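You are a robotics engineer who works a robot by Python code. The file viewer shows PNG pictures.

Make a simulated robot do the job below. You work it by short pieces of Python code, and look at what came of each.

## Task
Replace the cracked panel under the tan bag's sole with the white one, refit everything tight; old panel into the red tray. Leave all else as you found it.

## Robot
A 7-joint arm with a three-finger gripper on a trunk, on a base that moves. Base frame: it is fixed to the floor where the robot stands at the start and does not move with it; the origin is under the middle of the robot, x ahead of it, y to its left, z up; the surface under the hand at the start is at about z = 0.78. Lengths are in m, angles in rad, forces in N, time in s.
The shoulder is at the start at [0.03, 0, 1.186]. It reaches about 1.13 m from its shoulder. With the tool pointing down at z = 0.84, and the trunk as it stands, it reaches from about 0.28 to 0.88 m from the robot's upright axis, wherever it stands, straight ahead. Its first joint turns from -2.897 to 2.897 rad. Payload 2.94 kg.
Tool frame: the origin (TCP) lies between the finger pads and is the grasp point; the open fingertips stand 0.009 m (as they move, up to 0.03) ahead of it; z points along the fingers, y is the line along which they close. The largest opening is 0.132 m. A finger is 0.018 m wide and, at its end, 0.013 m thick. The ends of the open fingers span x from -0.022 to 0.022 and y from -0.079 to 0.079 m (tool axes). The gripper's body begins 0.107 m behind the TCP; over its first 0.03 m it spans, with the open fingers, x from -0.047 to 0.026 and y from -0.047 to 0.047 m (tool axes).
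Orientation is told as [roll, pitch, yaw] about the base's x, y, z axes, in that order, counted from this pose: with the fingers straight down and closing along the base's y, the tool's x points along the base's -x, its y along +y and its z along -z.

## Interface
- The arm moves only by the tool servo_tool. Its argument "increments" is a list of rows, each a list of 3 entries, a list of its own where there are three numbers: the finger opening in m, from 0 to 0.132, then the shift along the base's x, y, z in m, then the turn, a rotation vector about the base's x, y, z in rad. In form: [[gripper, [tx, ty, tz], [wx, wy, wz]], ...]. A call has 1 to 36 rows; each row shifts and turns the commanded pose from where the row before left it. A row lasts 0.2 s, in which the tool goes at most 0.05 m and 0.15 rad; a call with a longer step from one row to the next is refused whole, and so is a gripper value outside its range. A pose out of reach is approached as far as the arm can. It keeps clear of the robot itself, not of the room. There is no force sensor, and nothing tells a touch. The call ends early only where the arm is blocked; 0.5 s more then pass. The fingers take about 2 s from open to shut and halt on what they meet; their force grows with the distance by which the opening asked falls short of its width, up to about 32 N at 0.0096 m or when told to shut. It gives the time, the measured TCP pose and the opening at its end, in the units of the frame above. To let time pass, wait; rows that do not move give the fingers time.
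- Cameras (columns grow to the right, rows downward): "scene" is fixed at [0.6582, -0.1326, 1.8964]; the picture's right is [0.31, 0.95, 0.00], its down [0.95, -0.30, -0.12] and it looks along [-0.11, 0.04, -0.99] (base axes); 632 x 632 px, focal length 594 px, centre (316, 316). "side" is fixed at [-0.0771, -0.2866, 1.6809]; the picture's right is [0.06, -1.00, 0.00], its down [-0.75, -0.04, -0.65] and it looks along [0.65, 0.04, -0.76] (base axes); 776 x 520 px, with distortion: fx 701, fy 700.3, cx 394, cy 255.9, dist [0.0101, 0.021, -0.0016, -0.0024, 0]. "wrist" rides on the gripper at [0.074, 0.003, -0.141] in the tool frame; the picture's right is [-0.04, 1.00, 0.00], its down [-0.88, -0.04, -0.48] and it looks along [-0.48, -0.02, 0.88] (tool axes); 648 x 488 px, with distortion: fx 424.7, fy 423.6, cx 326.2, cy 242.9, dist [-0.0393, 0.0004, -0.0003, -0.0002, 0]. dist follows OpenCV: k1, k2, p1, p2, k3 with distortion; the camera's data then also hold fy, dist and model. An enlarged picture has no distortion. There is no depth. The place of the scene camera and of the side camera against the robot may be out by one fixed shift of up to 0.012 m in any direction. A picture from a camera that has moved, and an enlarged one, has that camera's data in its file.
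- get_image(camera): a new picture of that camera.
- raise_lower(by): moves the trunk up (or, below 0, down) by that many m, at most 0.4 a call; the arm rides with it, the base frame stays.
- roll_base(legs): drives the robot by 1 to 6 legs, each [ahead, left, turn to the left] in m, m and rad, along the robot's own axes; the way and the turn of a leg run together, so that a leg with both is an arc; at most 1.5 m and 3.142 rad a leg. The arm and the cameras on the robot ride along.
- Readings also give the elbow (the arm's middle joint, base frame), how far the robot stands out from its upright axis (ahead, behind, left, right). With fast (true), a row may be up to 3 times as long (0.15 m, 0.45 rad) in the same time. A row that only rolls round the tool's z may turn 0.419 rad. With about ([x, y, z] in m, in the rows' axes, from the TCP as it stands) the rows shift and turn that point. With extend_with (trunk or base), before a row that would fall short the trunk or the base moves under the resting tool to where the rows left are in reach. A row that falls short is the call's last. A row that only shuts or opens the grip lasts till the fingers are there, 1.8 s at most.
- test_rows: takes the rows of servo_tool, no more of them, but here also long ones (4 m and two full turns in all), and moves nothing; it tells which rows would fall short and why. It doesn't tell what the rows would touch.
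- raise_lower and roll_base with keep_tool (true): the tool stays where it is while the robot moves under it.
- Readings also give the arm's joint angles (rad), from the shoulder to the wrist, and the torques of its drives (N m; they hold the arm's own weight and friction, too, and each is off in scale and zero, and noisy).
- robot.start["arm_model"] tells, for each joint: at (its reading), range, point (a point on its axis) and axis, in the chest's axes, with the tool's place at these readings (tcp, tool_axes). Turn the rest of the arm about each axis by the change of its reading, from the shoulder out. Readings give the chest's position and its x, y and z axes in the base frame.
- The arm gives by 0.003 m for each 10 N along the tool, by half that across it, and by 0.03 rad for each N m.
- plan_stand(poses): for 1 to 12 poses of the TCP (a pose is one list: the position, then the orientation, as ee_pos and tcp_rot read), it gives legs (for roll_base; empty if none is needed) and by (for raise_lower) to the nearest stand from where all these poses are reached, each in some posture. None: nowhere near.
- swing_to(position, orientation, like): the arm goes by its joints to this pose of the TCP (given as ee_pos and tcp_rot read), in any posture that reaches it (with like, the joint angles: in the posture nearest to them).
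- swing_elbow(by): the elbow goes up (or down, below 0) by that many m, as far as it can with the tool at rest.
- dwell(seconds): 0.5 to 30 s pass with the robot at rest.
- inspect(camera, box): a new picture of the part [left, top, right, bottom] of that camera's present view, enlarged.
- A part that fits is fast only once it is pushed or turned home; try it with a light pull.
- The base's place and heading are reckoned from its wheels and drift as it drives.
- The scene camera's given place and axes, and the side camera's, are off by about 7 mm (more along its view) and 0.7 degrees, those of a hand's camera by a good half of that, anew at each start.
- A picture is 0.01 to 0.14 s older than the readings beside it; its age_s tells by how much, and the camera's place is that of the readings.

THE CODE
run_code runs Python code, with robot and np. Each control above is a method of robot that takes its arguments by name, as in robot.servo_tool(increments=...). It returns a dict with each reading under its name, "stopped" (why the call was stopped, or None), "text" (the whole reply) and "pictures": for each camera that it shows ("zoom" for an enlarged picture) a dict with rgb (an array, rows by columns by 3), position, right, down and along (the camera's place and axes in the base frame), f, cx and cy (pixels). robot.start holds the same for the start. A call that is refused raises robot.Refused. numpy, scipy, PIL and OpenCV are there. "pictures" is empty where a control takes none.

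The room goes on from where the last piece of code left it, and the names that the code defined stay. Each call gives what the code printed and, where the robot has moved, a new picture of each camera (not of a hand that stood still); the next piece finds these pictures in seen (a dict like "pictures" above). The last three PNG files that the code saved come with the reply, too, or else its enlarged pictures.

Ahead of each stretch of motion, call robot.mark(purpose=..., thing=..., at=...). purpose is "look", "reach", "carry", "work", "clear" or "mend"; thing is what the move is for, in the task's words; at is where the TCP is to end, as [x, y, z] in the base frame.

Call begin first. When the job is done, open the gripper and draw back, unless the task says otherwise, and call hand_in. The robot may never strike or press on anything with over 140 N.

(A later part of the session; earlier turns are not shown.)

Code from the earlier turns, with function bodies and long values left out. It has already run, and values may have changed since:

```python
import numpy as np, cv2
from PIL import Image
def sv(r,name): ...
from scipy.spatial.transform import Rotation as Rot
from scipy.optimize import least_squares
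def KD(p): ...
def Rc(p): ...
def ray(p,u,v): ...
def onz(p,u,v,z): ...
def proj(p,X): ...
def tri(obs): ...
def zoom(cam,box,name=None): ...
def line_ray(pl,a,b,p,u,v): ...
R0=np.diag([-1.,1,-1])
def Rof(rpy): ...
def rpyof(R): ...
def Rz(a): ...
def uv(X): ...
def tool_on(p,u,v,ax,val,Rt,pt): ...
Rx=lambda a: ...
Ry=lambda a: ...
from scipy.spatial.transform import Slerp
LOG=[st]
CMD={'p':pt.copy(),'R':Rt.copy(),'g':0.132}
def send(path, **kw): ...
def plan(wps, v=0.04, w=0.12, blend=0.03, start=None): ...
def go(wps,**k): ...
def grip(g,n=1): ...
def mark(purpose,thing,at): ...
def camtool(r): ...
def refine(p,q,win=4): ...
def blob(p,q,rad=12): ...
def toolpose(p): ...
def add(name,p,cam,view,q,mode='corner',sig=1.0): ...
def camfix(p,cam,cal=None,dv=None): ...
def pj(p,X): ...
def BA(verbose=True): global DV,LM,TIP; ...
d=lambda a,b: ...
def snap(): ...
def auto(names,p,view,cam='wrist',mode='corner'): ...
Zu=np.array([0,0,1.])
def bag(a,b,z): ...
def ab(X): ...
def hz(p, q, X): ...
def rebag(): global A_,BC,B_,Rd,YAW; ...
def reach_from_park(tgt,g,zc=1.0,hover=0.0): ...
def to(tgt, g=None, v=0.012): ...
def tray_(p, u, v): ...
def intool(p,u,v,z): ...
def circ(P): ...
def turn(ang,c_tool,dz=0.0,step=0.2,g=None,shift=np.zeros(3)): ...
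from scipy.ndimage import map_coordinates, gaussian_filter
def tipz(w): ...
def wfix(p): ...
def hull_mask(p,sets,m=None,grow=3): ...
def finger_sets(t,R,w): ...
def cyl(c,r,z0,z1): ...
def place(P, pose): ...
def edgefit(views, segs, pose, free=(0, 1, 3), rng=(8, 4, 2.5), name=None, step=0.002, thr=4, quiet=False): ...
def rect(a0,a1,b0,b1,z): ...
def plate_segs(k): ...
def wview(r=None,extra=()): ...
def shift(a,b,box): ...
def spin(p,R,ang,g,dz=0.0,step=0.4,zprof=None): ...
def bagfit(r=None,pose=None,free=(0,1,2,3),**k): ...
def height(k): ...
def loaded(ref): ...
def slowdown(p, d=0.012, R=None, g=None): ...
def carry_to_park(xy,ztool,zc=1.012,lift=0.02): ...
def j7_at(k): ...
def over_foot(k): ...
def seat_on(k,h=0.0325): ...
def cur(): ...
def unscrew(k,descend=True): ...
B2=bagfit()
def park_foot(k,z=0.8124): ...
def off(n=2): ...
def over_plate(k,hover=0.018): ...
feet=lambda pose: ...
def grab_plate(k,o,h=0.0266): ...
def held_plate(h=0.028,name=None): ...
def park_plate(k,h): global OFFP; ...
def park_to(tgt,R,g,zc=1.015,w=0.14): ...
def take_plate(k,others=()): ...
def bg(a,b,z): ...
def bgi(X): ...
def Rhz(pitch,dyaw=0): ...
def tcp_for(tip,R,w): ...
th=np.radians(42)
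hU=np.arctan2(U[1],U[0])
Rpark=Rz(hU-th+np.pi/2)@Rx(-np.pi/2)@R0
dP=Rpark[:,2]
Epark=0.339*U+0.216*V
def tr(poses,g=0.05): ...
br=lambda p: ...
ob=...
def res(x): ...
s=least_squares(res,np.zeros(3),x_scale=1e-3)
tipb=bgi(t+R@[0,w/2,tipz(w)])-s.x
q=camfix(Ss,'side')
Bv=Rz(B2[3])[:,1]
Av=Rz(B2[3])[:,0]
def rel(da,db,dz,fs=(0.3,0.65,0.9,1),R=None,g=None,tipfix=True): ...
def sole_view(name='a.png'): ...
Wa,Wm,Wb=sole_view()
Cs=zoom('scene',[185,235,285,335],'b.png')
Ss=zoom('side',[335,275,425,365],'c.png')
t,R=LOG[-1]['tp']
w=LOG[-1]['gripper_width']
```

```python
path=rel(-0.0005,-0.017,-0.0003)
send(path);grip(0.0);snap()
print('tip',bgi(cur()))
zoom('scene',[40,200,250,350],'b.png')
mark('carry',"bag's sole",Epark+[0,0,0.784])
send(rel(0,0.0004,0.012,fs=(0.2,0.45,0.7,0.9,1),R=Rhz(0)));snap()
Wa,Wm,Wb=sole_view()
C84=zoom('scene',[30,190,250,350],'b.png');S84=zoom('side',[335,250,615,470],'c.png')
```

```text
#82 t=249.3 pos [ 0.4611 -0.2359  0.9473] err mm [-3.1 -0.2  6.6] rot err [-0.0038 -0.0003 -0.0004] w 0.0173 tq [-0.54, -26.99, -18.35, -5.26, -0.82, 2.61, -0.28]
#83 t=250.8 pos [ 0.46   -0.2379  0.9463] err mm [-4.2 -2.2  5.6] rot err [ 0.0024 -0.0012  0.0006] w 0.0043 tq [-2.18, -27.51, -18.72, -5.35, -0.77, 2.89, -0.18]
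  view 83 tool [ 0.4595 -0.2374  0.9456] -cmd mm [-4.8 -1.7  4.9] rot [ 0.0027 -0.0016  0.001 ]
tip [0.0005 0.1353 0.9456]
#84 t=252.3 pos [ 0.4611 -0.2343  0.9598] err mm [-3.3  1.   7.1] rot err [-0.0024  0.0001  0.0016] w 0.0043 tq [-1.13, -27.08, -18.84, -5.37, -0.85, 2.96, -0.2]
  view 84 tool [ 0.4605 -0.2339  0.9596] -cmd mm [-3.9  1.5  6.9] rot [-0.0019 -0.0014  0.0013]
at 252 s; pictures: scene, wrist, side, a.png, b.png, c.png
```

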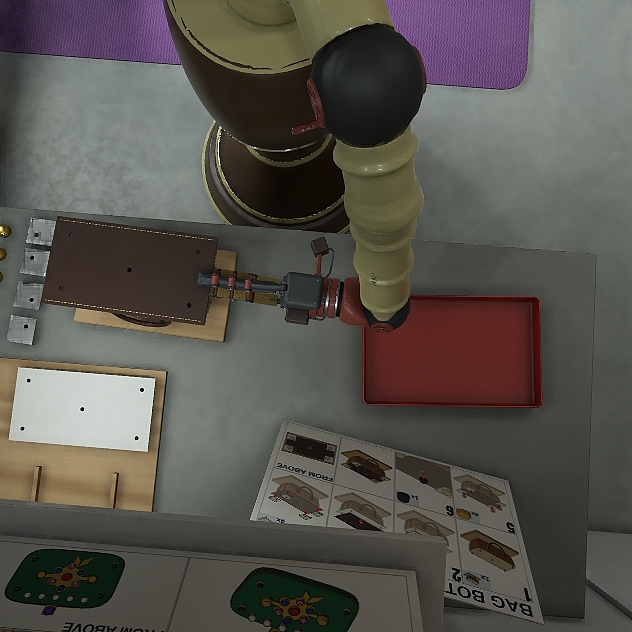

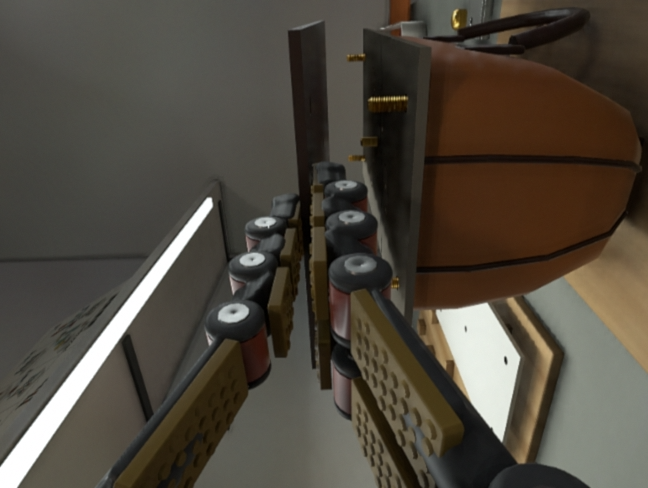

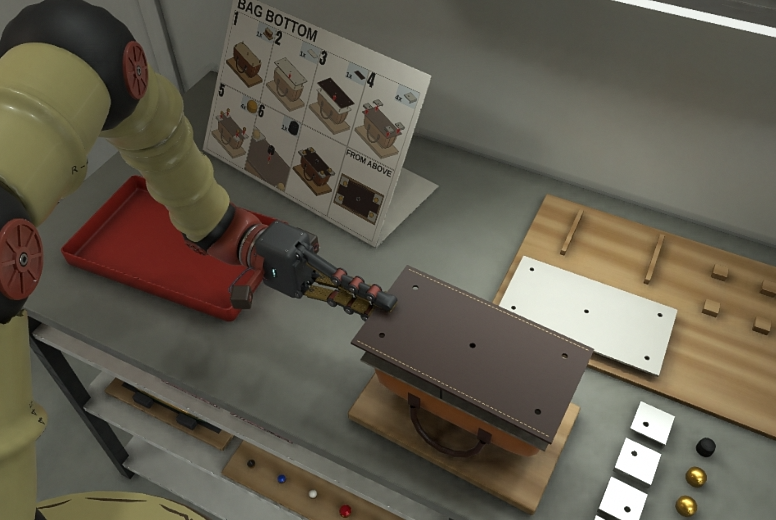

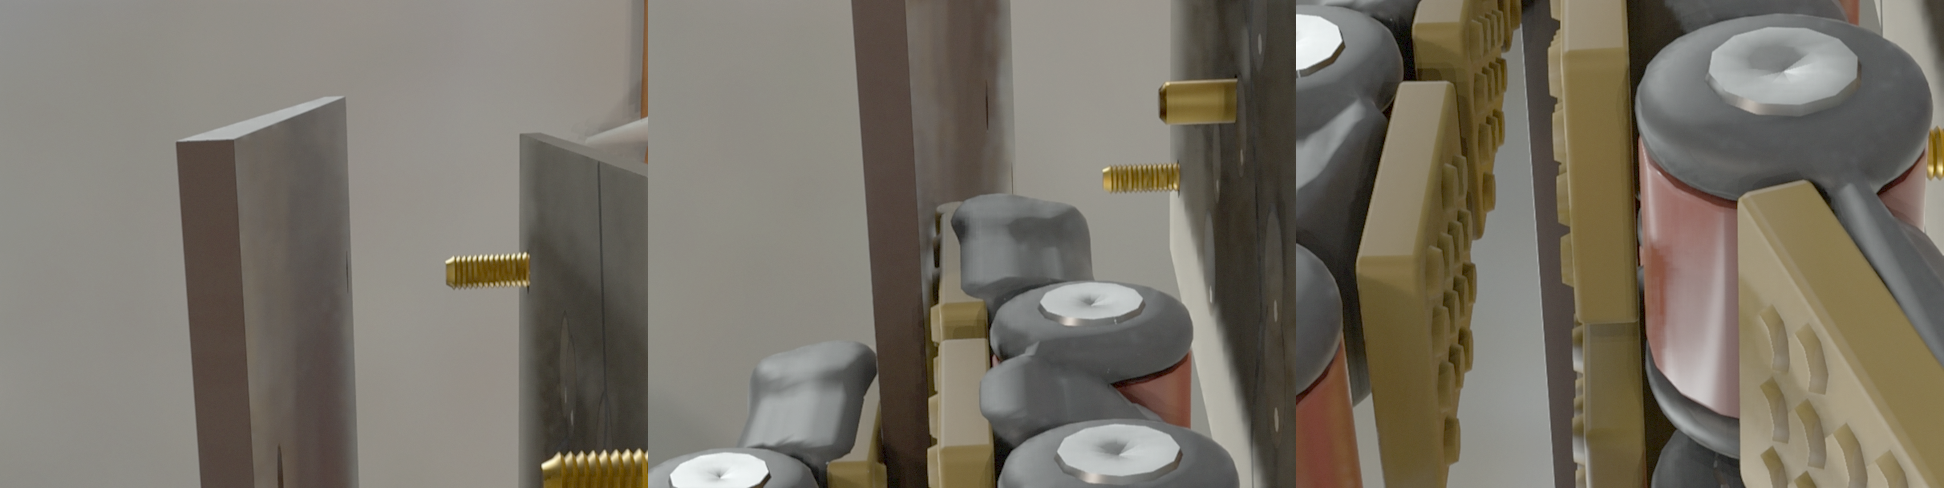

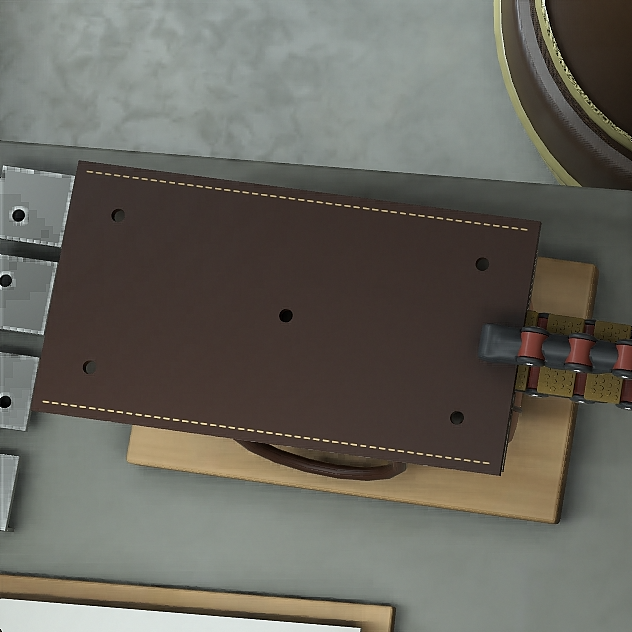

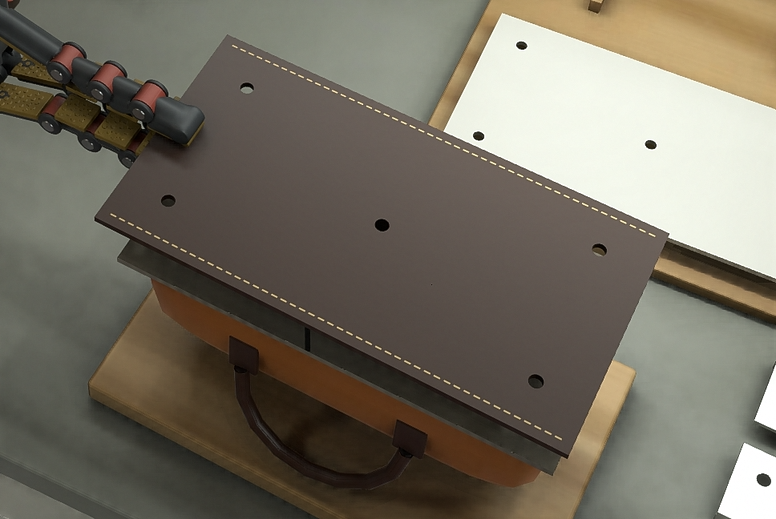

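```python
def ring(p,q,r):
    # centre of a hole's rim by an ellipse fit to radial edges
    g=gaussian_filter(p['rgb'].astype(float),(0.7,0.7,0));c=np.array(q,float)
    for it in range(3):
        P=[]
        for a in np.linspace(0,2*np.pi,36,endpoint=False):
            s=np.arange(0.55*r,1.45*r,0.25);x=c[0]+s*np.cos(a);y=c[1]+s*np.sin(a)
            pr=np.stack([map_coordinates(g[...,k],[y,x],order=1) for k in range(3)],-1).sum(1)
            j=np.argmax(pr[4:]-pr[:-4])+2;P.append((x[j],y[j]))
        c=np.array(cv2.fitEllipse(np.array(P,np.float32))[0])
    return c+0.5
hc=[(482,264),(457,417.5),(89,367),(118,215),(285.5,315.5)];hs=[(168,201),(247,88),(599,250),(536,381),(381.5,225)]
H=np.array([tri([(camfix(C84,'scene'),*ring(C84,a,7)),(camfix(S84,'side'),*ring(S84,b,7))])[0] for a,b in zip(hc,hs)])
t,R=LOG[-1]['tp']
for X in H: print(bgi(X),R.T@(X-t))
```

```text
[-0.0445  0.1036  0.9607] [ 0.0444 -0.0011  0.0352]
[0.0414 0.1034 0.9596] [-0.0415  0.0001  0.0356]
[ 0.0412 -0.1018  0.9562] [-0.041   0.0037  0.2408]
[-0.0447 -0.1017  0.9558] [0.0449 0.0039 0.2406]
[-0.0016  0.0008  0.9584] [0.0017 0.0014 0.1381]
at 252 s; pictures: none, as the robot has not moved
```

```python
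Rpk=Rpark@Rx(0)  # heading only
Rpk=Rz(hU-th+np.pi/2)@Rx(-np.pi/2+np.radians(-0.6))@R0
TP=Epark-0.0077*dP;TP[2]=0.7822
of=off();p=CMD['p'].copy()
Rm=Slerp([0,1],Rot.from_matrix([CMD['R'],Rpk]))
wps=[(p+[0,0,0.015]+0.02*Bv,Rm(0.03).as_matrix(),0),(np.r_[(p+(TP-of-p)*0.75)[:2],0.975-of[2]],Rm(0.8).as_matrix(),0),(TP-of+[0,0,0.13],Rpk,0),(TP-of+[0,0,0.02],Rpk,0)]
r=go(wps,v=0.028,w=0.08,blend=0.03);snap();print(r['text'])
C85=zoom('scene',[210,170,430,390],'b.png');S85=zoom('side',[130,230,420,460],'c.png')
zoom('wrist',[200,0,440,300],'a.png');
```

```text
#85 t=256.6 pos [0.3942 0.0787 0.803 ] err mm [-2.6  1.5  6.7] rot err [-0.0019  0.0069  0.0013] w 0.0043 tq [-0.96, -23.18, -11.51, 0.41, 0.12, 2.92, -0.3]
  view 85 tool [0.3935 0.0781 0.8024] -cmd mm [-3.3  1.   6.1] rot [-0.001   0.0041 -0.    ]
time: 256.6
ee_pos: [0.3942, 0.0787, 0.803]
tcp_rot: [-1.58, 0.007, 0.447]
gripper_width: 0.0043
joint angles: [-0.913, 0.899, 0.97, 1.314, -1.105, 1.56, 1.607]
joint torques: [-0.96, -23.18, -11.51, 0.41, 0.12, 2.92, -0.3]
elbow: [0.2599, 0.2986, 1.2183]
joints allow a turn about the tool's z of: [1.571, -4.712]
trunk travel left (down, up): [-0.25, 0.29]
robot x, y, heading: [-0.0017, 0.0019, -0.004]
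stands out: [0.425, 0.27, 0.403, 0.27]
chest position: [0.0035, 0.0053, 1.184]
chest axes: [[1.0, 0.0, -0.0035], [0.0, 1.0, -0.004], [0.0035, 0.004, 1.0]]
at 257 s; pictures: scene, wrist, side, b.png, c.png, a.png
```

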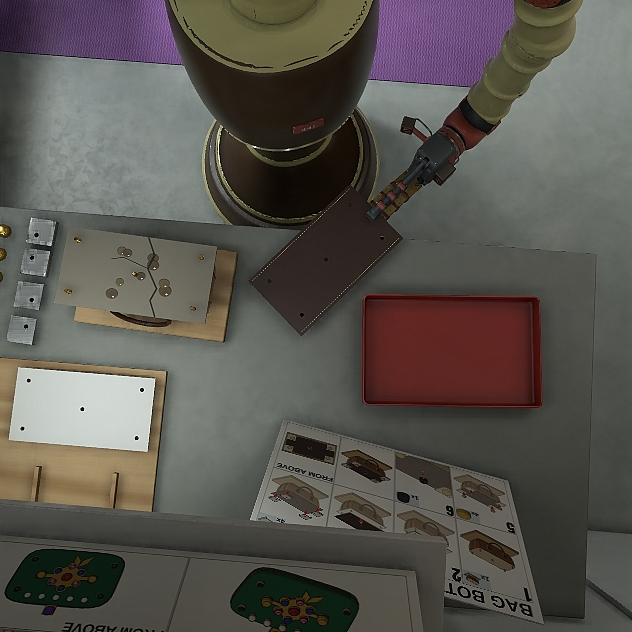

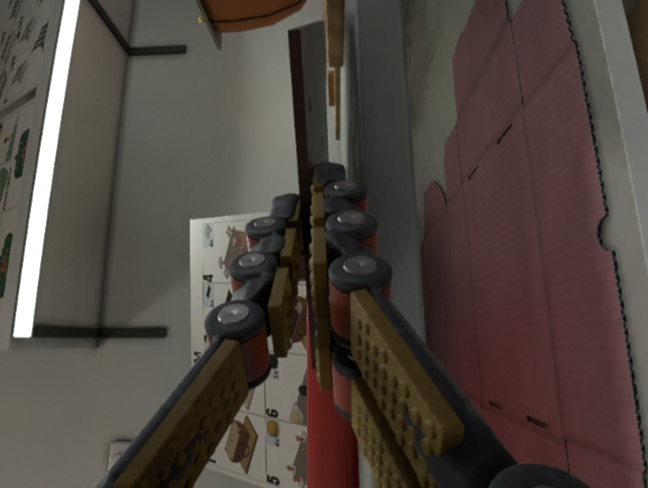

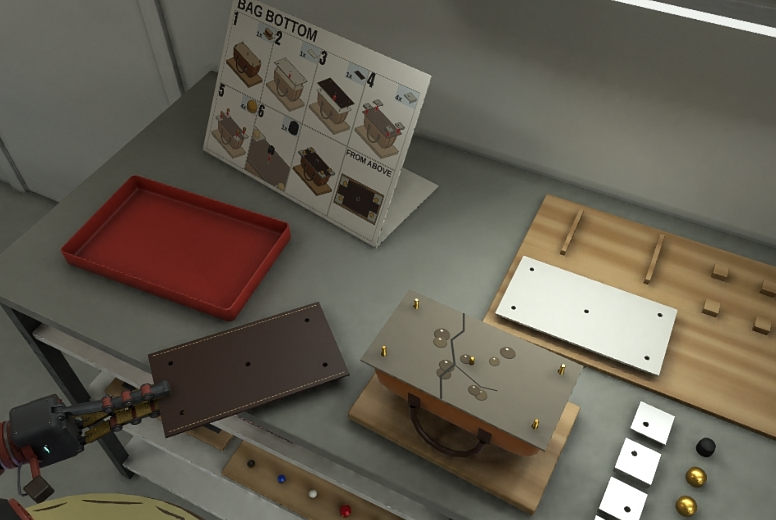

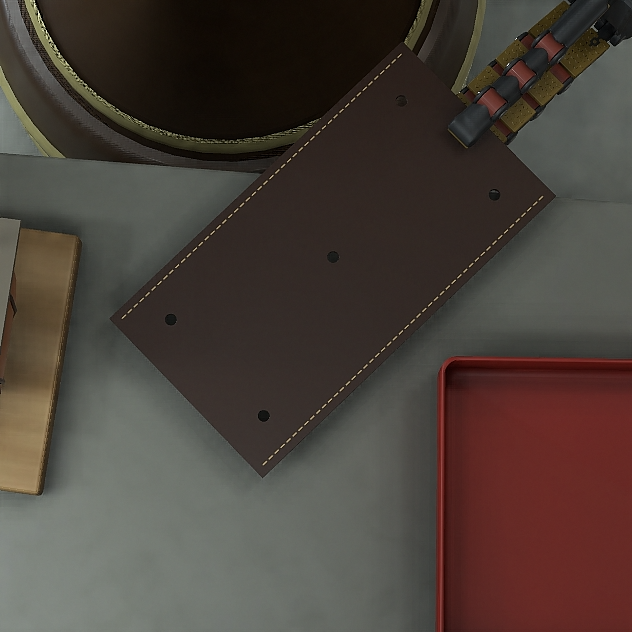

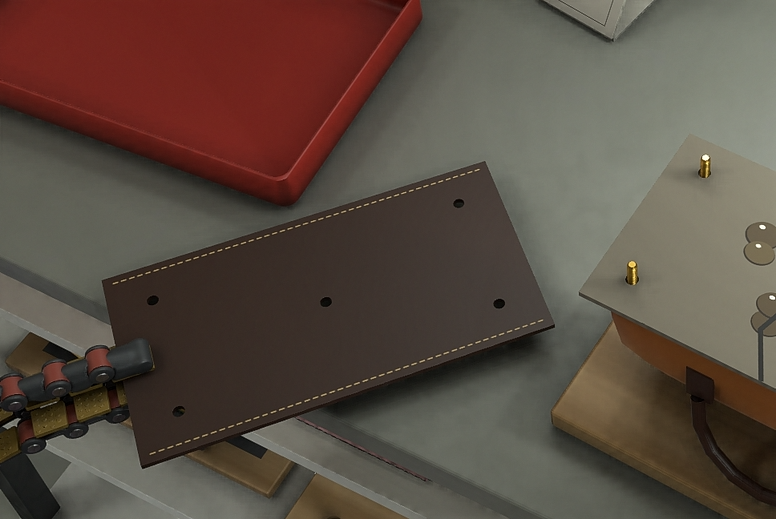

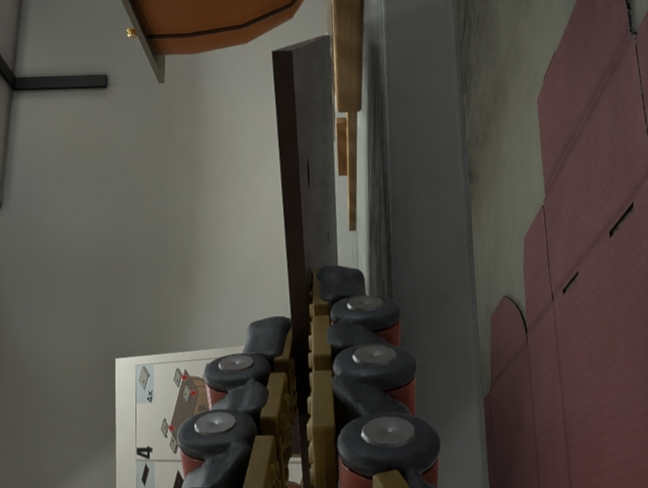

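```python
p0=CMD['p'].copy();p=p0+(TP-cur())*[0,0,1];R1=Rz(hU-th+np.pi/2)@Rx(-np.pi/2+np.radians(-0.1))@R0
sl=Slerp([0,1],Rot.from_matrix([CMD['R'],R1]))
send([(p0+(p-p0)*f,sl(f**2).as_matrix(),0) for f in (0.25,0.55,0.8,0.94,1)]);snap()
Wk=zoom('wrist',[240,0,420,135]);Image.fromarray(br(Wk)).save('a.png')
SOLE_PUT=(cur().copy(),CMD['R'].copy())
mark('clear',"bag's sole",cur()-0.06*dP)
grip(0.022);snap();Wk2=zoom('wrist',[240,0,420,135]);Image.fromarray(br(Wk2)).save('b.png')
C87=zoom('scene',[210,170,430,390],'c.png')
```

```text
#86 t=258.1 pos [0.3935 0.0788 0.7841] err mm [-3.3  1.6  8. ] rot err [-0.0027 -0.0024 -0.0007] w 0.0043 tq [-0.6, -22.64, -11.18, 0.3, 0.11, 2.59, -0.23]
  view 86 tool [0.3938 0.0783 0.7834] -cmd mm [-3.   1.2  7.4] rot [-0.0013 -0.0036 -0.0019]
#87 t=259.0 pos [0.3931 0.0789 0.7836] err mm [-3.7  1.7  7.5] rot err [-0.0036 -0.0006 -0.0007] w 0.0218 tq [-0.8, -22.91, -11.47, -0.57, 0.14, 2.5, -0.17]
  view 87 tool [0.3934 0.0784 0.783 ] -cmd mm [-3.4  1.3  7. ] rot [-0.0019 -0.0022 -0.002 ]
at 259 s; pictures: scene, wrist, side, a.png, b.png, c.png
```

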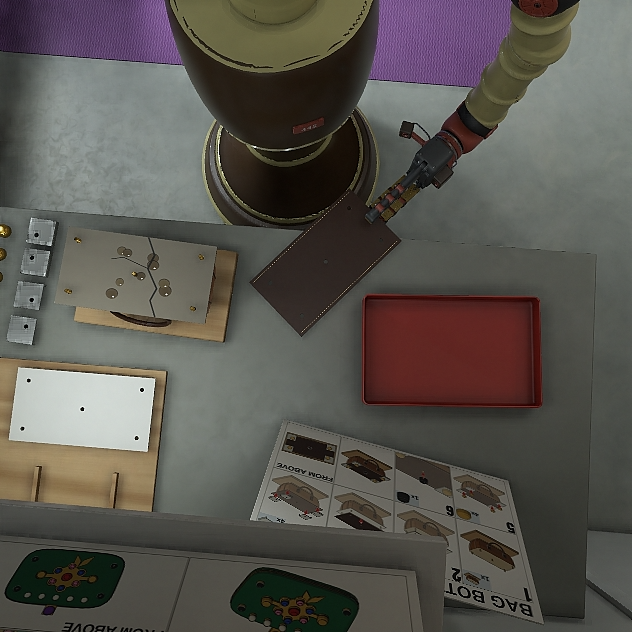

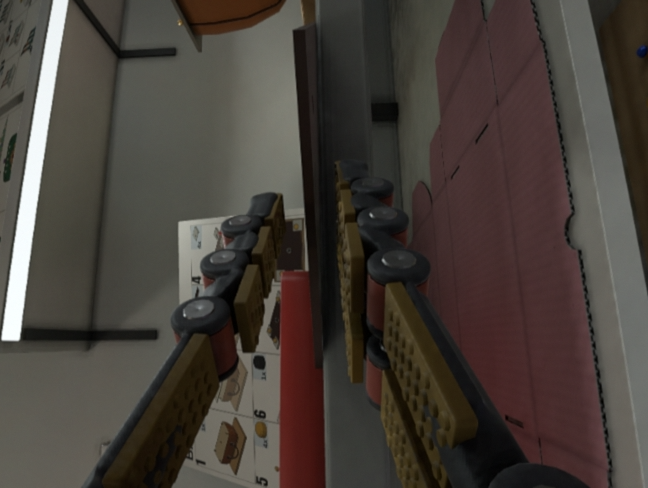

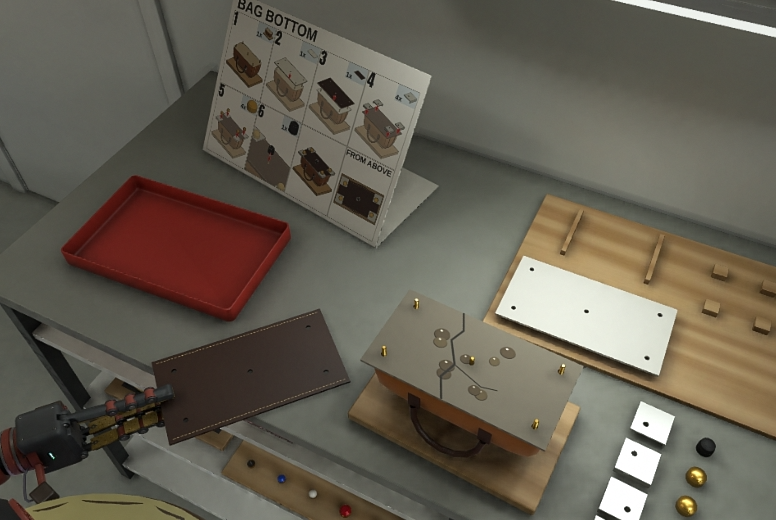

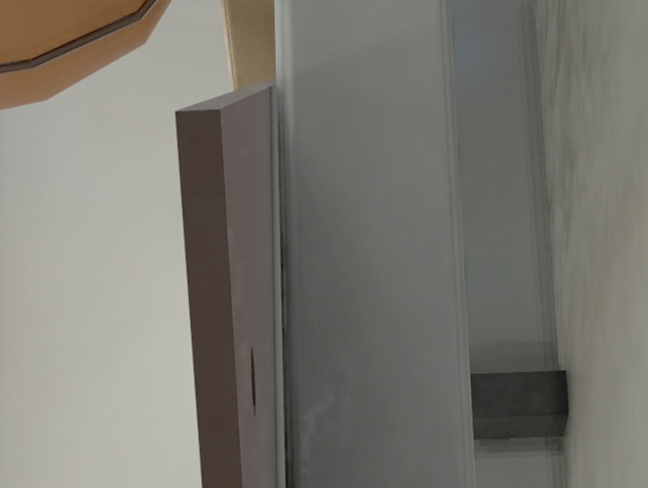

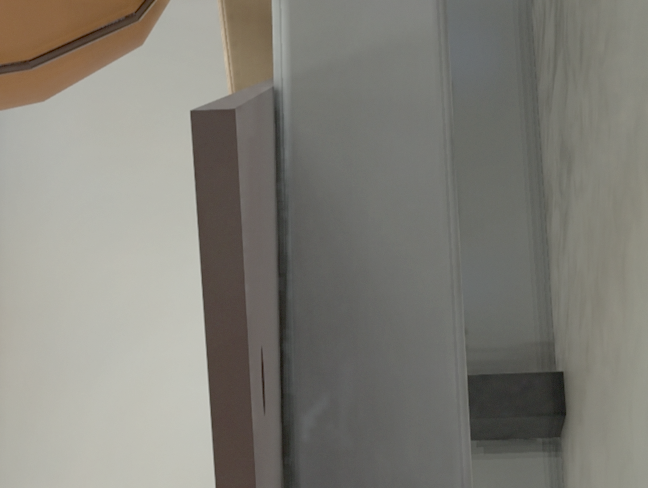

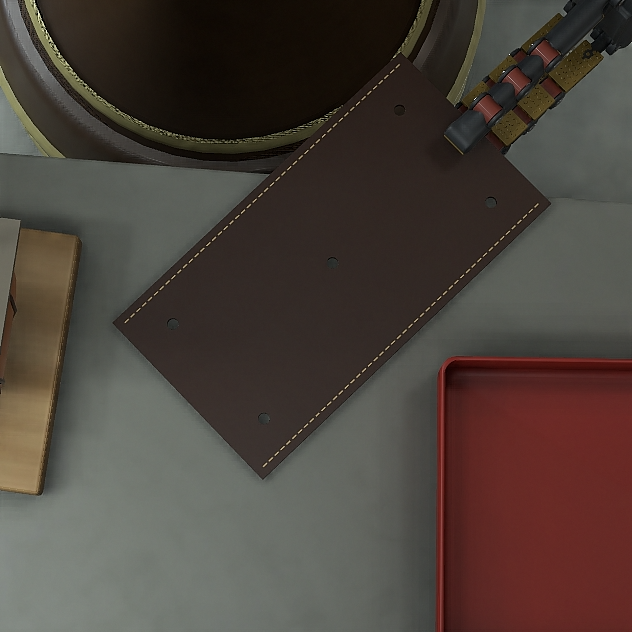

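```python
C88=zoom('scene',[45,190,235,380],'a.png');S88=zoom('side',[345,275,605,465],'b.png')
qc,qs=camfix(C88,'scene'),camfix(S88,'side')
def edge_offsets(views,pose,ha,hb,rng=(4,2)):
    out=[]
    for nm,sg,ax in [('near',((-ha,-hb+.01,0),(-ha,hb-.01,0)),0),('far',((ha,-hb+.01,0),(ha,hb-.01,0)),0),('right',((-ha+.01,-hb,0),(ha-.01,-hb,0)),1),('left',((-ha+.01,hb,0),(ha-.01,hb,0)),1)]:
        try:
            o=edgefit(views,[sg],pose,free=(ax,),rng=rng,quiet=True);dd=Rz(-pose[3])@(o[:3]-pose[:3]);out.append((nm,round((sg[0][ax]+dd[ax])*1e3,2)))
        except Exception as e: out.append((nm,None))
    return out
PAN=rect(-0.0648,0.0648,-0.1247,0.1247,0)
OP=edgefit([(qc,None),(qs,None)],PAN,[0.3985,-0.3588,0.9185,B2[3]],free=(0,1,3),rng=(6,3,2),name='c.png')
print(bgi(OP[:3]),edge_offsets([(qc,None)],OP,.0648,.1247),edge_offsets([(qs,None)],OP,.0648,.1247))
Cw=zoom('scene',[0,330,170,500]);Sw=zoom('side',[485,245,695,385])
e=LM['Wh_NL']+LM['Wh_FL']-LM['Wh_NR']-LM['Wh_FR']
WPn=np.array([*LM['Wh_C'][:2],0.8061,np.arctan2(e[1],e[0])-np.pi/2])
WPn=edgefit([(camfix(Cw,'scene'),None),(camfix(Sw,'side'),None)],PAN,WPn,free=(0,1,3),rng=(4,2))
print(edge_offsets([(camfix(Cw,'scene'),None)],WPn,.0648,.1247),edge_offsets([(camfix(Sw,'side'),None)],WPn,.0648,.1247))
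pc=[onz(qc,*(blob(Cx,(0,0)) if False else u),0.934) for Cx,u in []]
```

```text
fit [ 0.3982 -0.3588  0.9185] deg [-26.46] n 728 inl 681 med 0.25
[-0.0003 -0.0007  0.9185] [('near', np.float64(-65.1)), ('far', np.float64(65.01)), ('right', np.float64(-124.97)), ('left', np.float64(124.67))] [('near', np.float64(-64.85)), ('far', np.float64(64.92)), ('right', np.float64(-124.71)), ('left', np.float64(124.99))]
  fit [ 0.5718 -0.5469  0.8061] deg [-23.2] n 752 inl 752 med 0.24
[('near', np.float64(-65.0)), ('far', np.float64(64.97)), ('right', np.float64(-124.81)), ('left', np.float64(124.67))] [('near', np.float64(-64.9)), ('far', np.float64(64.99)), ('right', np.float64(-124.67)), ('left', np.float64(124.74))]
at 259 s; pictures: a.png, b.png, c.png
```

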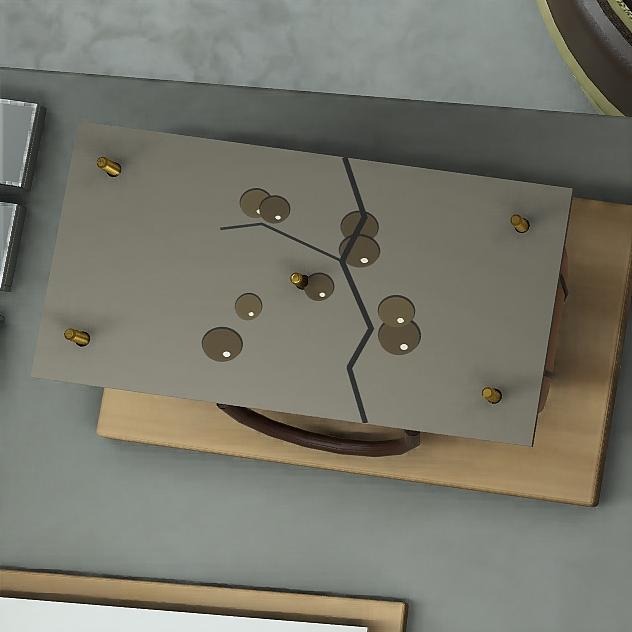

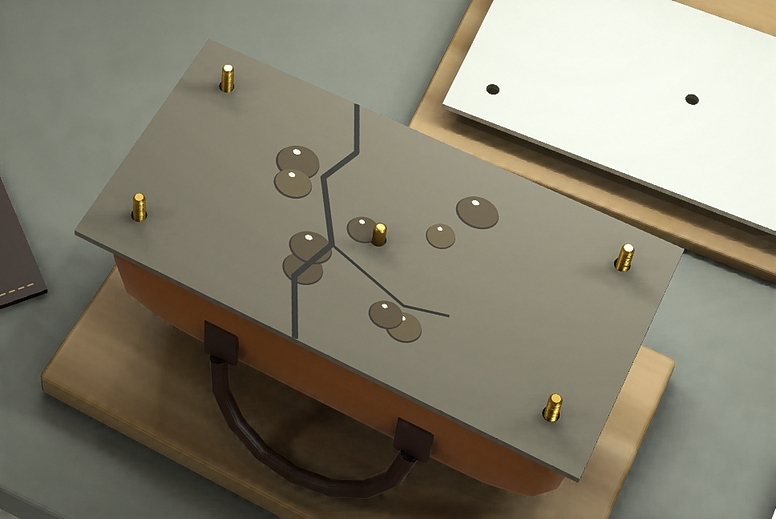

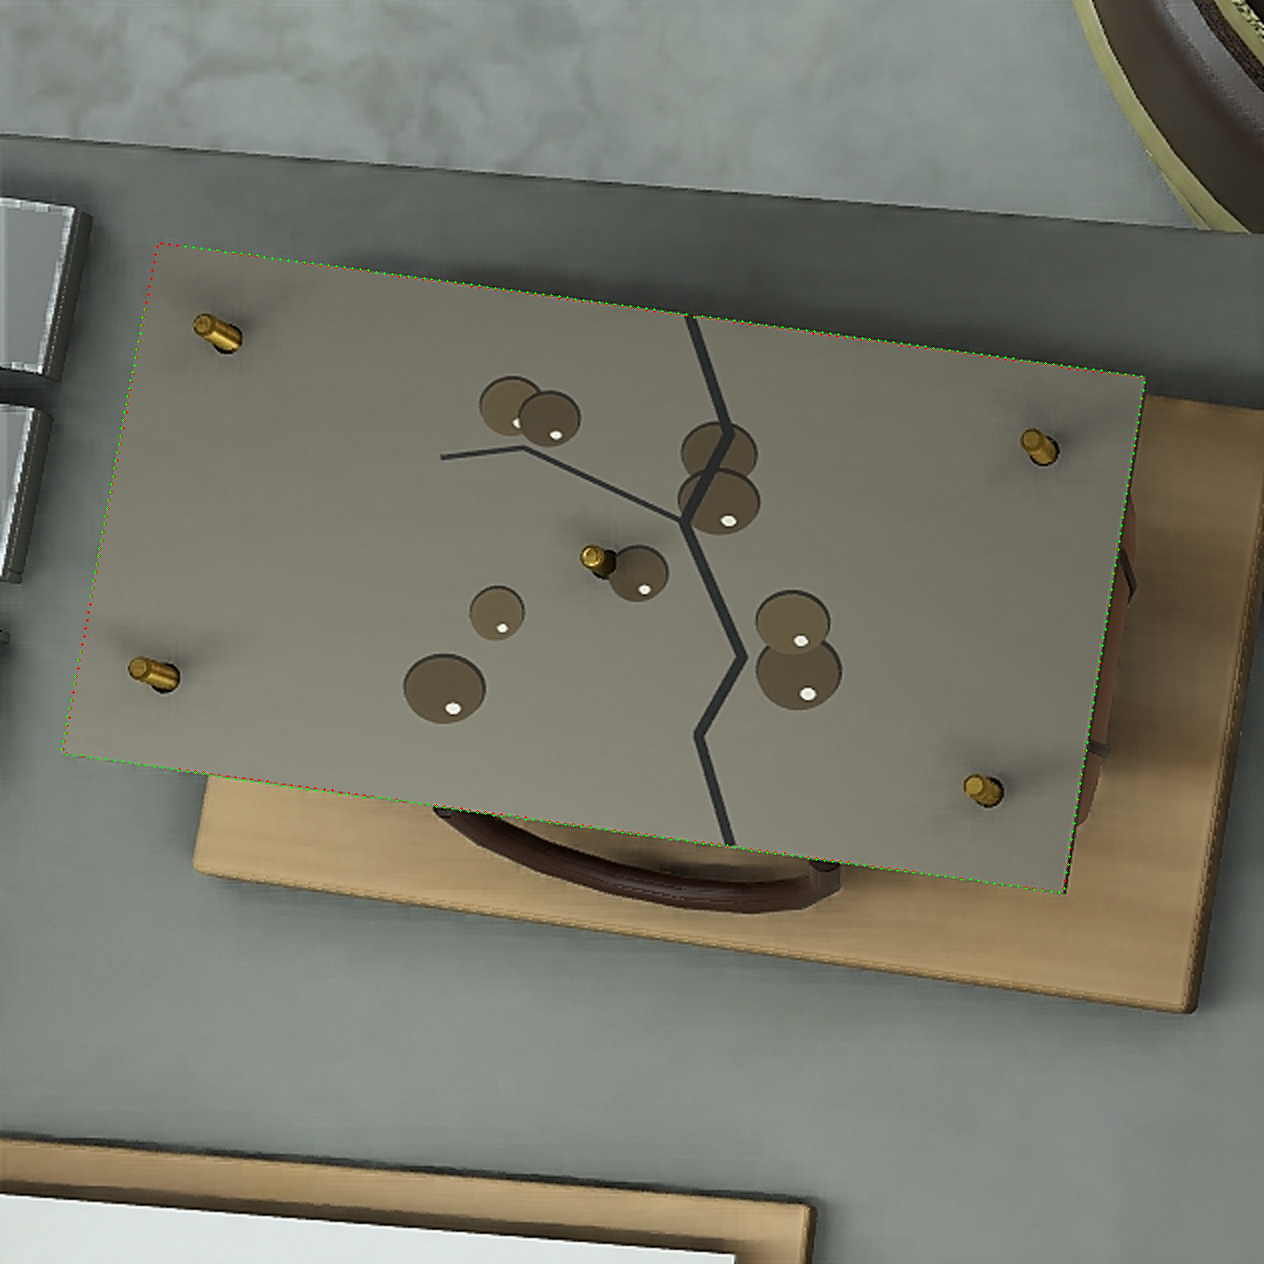

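```python
PINS=np.array([tri([(qc,a[0]+.5,a[1]+.5),(qs,b[0]+.5,b[1]+.5)])[0] for a,b in zip([(516,220),(488.5,393),(70,334),(101.5,162),(296,278)],[(139,198),(228,68),(629,247),(557,398),(380,229)])])
for X in PINS: print(bgi(X))
PAN=rect(-0.065,0.065,-0.1248,0.1248,0)
def Rtop(yaw,roll=0): return Rz(yaw+np.pi/2)@Rx(-np.radians(roll))@R0
ATIP=np.array([0,0.0659,0.0083])
Rq=Rtop(OP[3],3.5);hov=place((-0.067,0,0.012),OP)[0]-Rq@ATIP
of=off();p=CMD['p'].copy();Rs=Slerp([0,1],Rot.from_matrix([CMD['R'],Rq]));f=lambda t:Rs(t).as_matrix()
wps=[(p-0.05*dP,None,0.022),(p-0.055*dP+[0,0,0.06],None,0.03),(np.array([0.39,0.07,0.95])-of,f(0.3),0.07),(np.array([0.42,-0.16,1.02])-of,f(0.85),0.12),(hov-of+[0,0,0.06],Rq,0.132),(hov-of,Rq,0.132)]
print(tr([(a,CMD['R'] if b is None else b) for a,b,c in wps]))
send(rel(0,0,0,fs=())+plan(wps[:1],v=0.02,blend=0.001))
mark('reach','cracked panel',hov-[0,0,0.014])
r=go(wps[1:],v=0.04,w=0.12,blend=0.025);snap();print(r['text'])
Fa=zoom('wrist',[440,130,580,300]);Fb=zoom('wrist',[50,150,190,320]);Image.fromarray(np.hstack([Fb['rgb'],Fa['rgb']])).save('a.png')
zoom('side',[400,300,540,440],'b.png');
```

```text
[-0.0431  0.102   0.9325]
[0.043  0.1021 0.9327]
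[ 0.0426 -0.1036  0.9334]
[-0.0434 -0.1037  0.9334]
[-0.0006 -0.0011  0.9281]
every row is in reach
#88 t=260.3 pos [0.3729 0.1255 0.7829] err mm [-2.3  3.2  6.8] rot err [-0.0036 -0.0006 -0.0007] w 0.0218 tq [-0.46, -24.08, -11.74, -0.32, -0.03, 2.49, -0.16]
#89 t=265.8 pos [ 0.3967 -0.3573  0.9427] err mm [-3.1  1.9  7.1] rot err [ 0.0018 -0.0008 -0.003 ] w 0.1318 tq [-0.65, -22.72, -16.68, -8.0, -0.04, -0.06, -0.17]
  view 89 tool [ 0.3973 -0.3567  0.9432] -cmd mm [-2.5  2.5  7.6] rot [ 0.0018 -0.0011 -0.0036]
time: 265.8
ee_pos: [0.3967, -0.3573, 0.9427]
tcp_rot: [-0.061, -0.002, 1.106]
gripper_width: 0.1318
joint angles: [0.785, 0.496, 0.031, 2.105, 0.049, 0.447, -1.934]
joint torques: [-0.65, -22.72, -16.68, -8.0, -0.04, -0.06, -0.17]
elbow: [0.2092, -0.1777, 1.5551]
joints allow a turn about the tool's z of: [4.887, -1.047]
trunk travel left (down, up): [-0.25, 0.29]
robot x, y, heading: [-0.0017, 0.0019, -0.004]
stands out: [0.475, 0.27, 0.27, 0.442]
chest position: [0.0041, -0.0031, 1.184]
chest axes: [[1.0, 0.0, -0.0034], [0.0, 1.0, 0.002], [0.0034, -0.002, 1.0]]
at 266 s; pictures: scene, wrist, side, a.png, b.png
```

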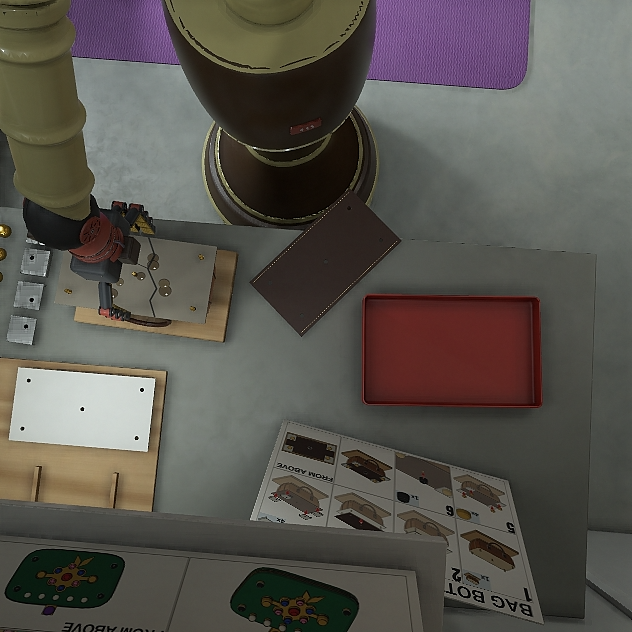

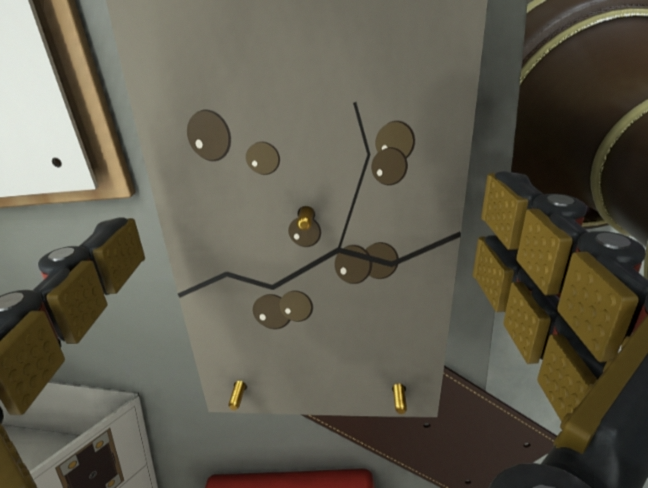

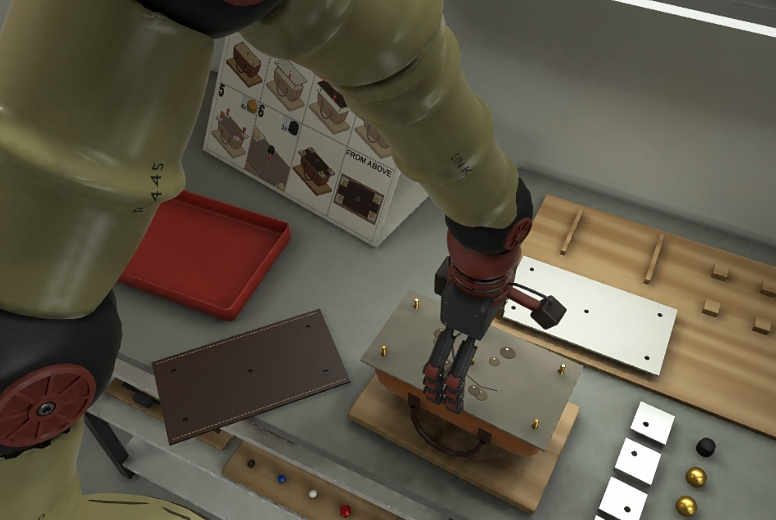

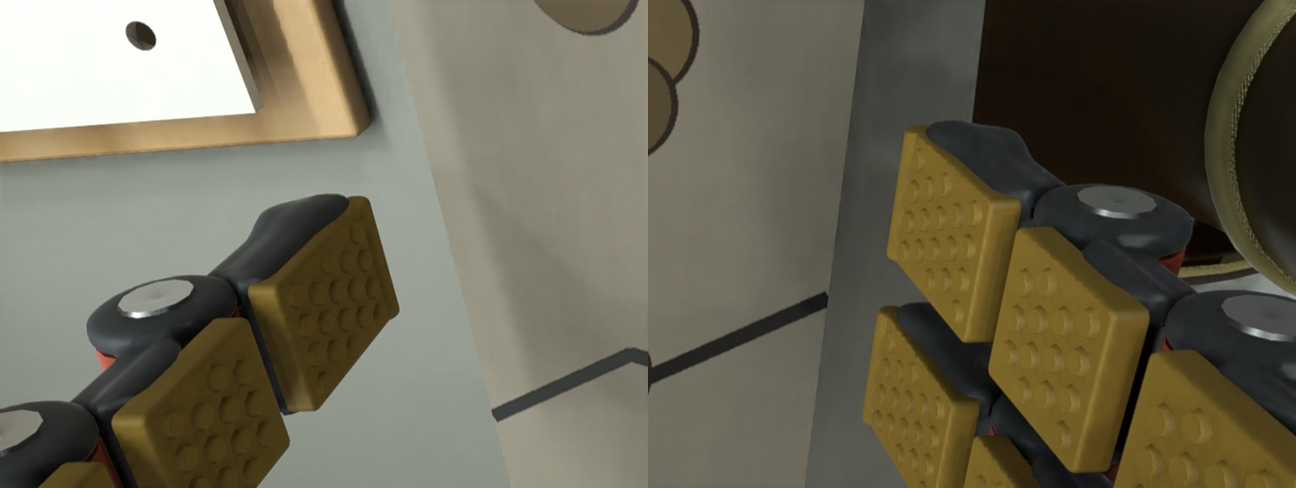

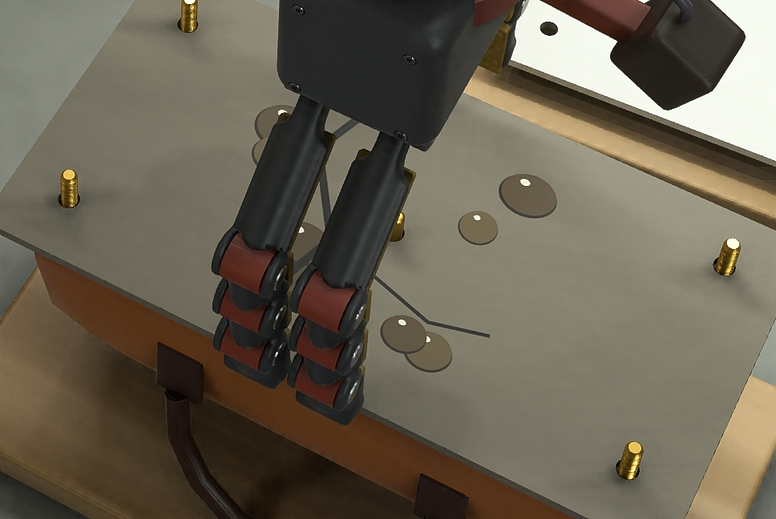

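```python
def panel_fit(pose,free=(0,1,2,3),rng=(6,3,2),name=None,extra=(),thr=4):
    o=edgefit([wview(None,extra)],PAN,pose,free=free,rng=rng,name=name,thr=thr)
    t,R=LOG[-1]['tp'];w=LOG[-1]['gripper_width'];M=Rz(-o[3])
    f=lambda v:np.round(M@(t+R@np.array(v)-o[:3])*1e3,2)
    tz=tipz(w)-(0.0005 if w>0.12 else 0)
    print('  A+',f((0.022,w/2,tz)),'A-',f((-0.022,w/2,tz)),'B',f((0,-w/2,tz)))
    return o,(f((0.022,w/2,tz))+f((-0.022,w/2,tz)))/2e3
print(tipz(0.1318))
o,Ap=panel_fit(OP,name='c.png',thr=2.5)
def toward(dA,o): return Rz(o[3])@np.array(dA)
p0=CMD['p'].copy();Rq=CMD['R']
dyaw=o[3]+np.pi/2-rpyof(LOG[-1]['tp'][1])[2];print('dyaw',np.degrees(dyaw))
assert abs(dyaw)<0.02 and abs(o[2]-0.9185)<0.003
R1=Rz(dyaw)@Rq
p1=p0+toward([-0.0672-Ap[0],-Ap[1],-0.0055-Ap[2]],o);p2=p1+toward([0.0018,0,0],o)
path=[(p0+(p1-p0)*np.array([min(1,2*f),min(1,2*f),f]),R1,0.132) for f in (0.25,0.55,0.85,1)]+[(p2,R1,0.132)]
send(path);snap();o,Ap=panel_fit(o,thr=2.5)
Fa=zoom('wrist',[440,130,580,300]);Fb=zoom('wrist',[50,150,190,320]);Image.fromarray(np.hstack([Fb['rgb'],Fa['rgb']])).save('a.png')
zoom('side',[400,300,540,440],'b.png');
```

```text
0.008632640981477646
  fit [ 0.3999 -0.3585  0.9178] deg [-26.43] n 220 inl 219 med 0.12
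  A+ [-68.41 -21.29  13.19] A- [-68.23  22.71  13.28] B [63.23  0.15 21.31]
dyaw 0.23610128041324774
#90 t=267.0 pos [ 0.398  -0.3603  0.9244] err mm [-4.1  0.9  7.5] rot err [ 0.0032 -0.0003  0.0019] w 0.1318 tq [-0.91, -22.93, -17.32, -7.74, -0.02, 0.07, -0.18]
  view 90 tool [ 0.3979 -0.3591  0.9235] -cmd mm [-4.2  2.1  6.6] rot [0.0025 0.0027 0.0015]
  fit [ 0.399  -0.3585  0.9175] deg [-26.41] n 171 inl 170 med 0.1
  A+ [-65.91 -23.32  -5.92] A- [-66.12  20.68  -5.88] B [65.57 -0.71  1.68]
at 267 s; pictures: scene, wrist, side, c.png, a.png, b.png
```

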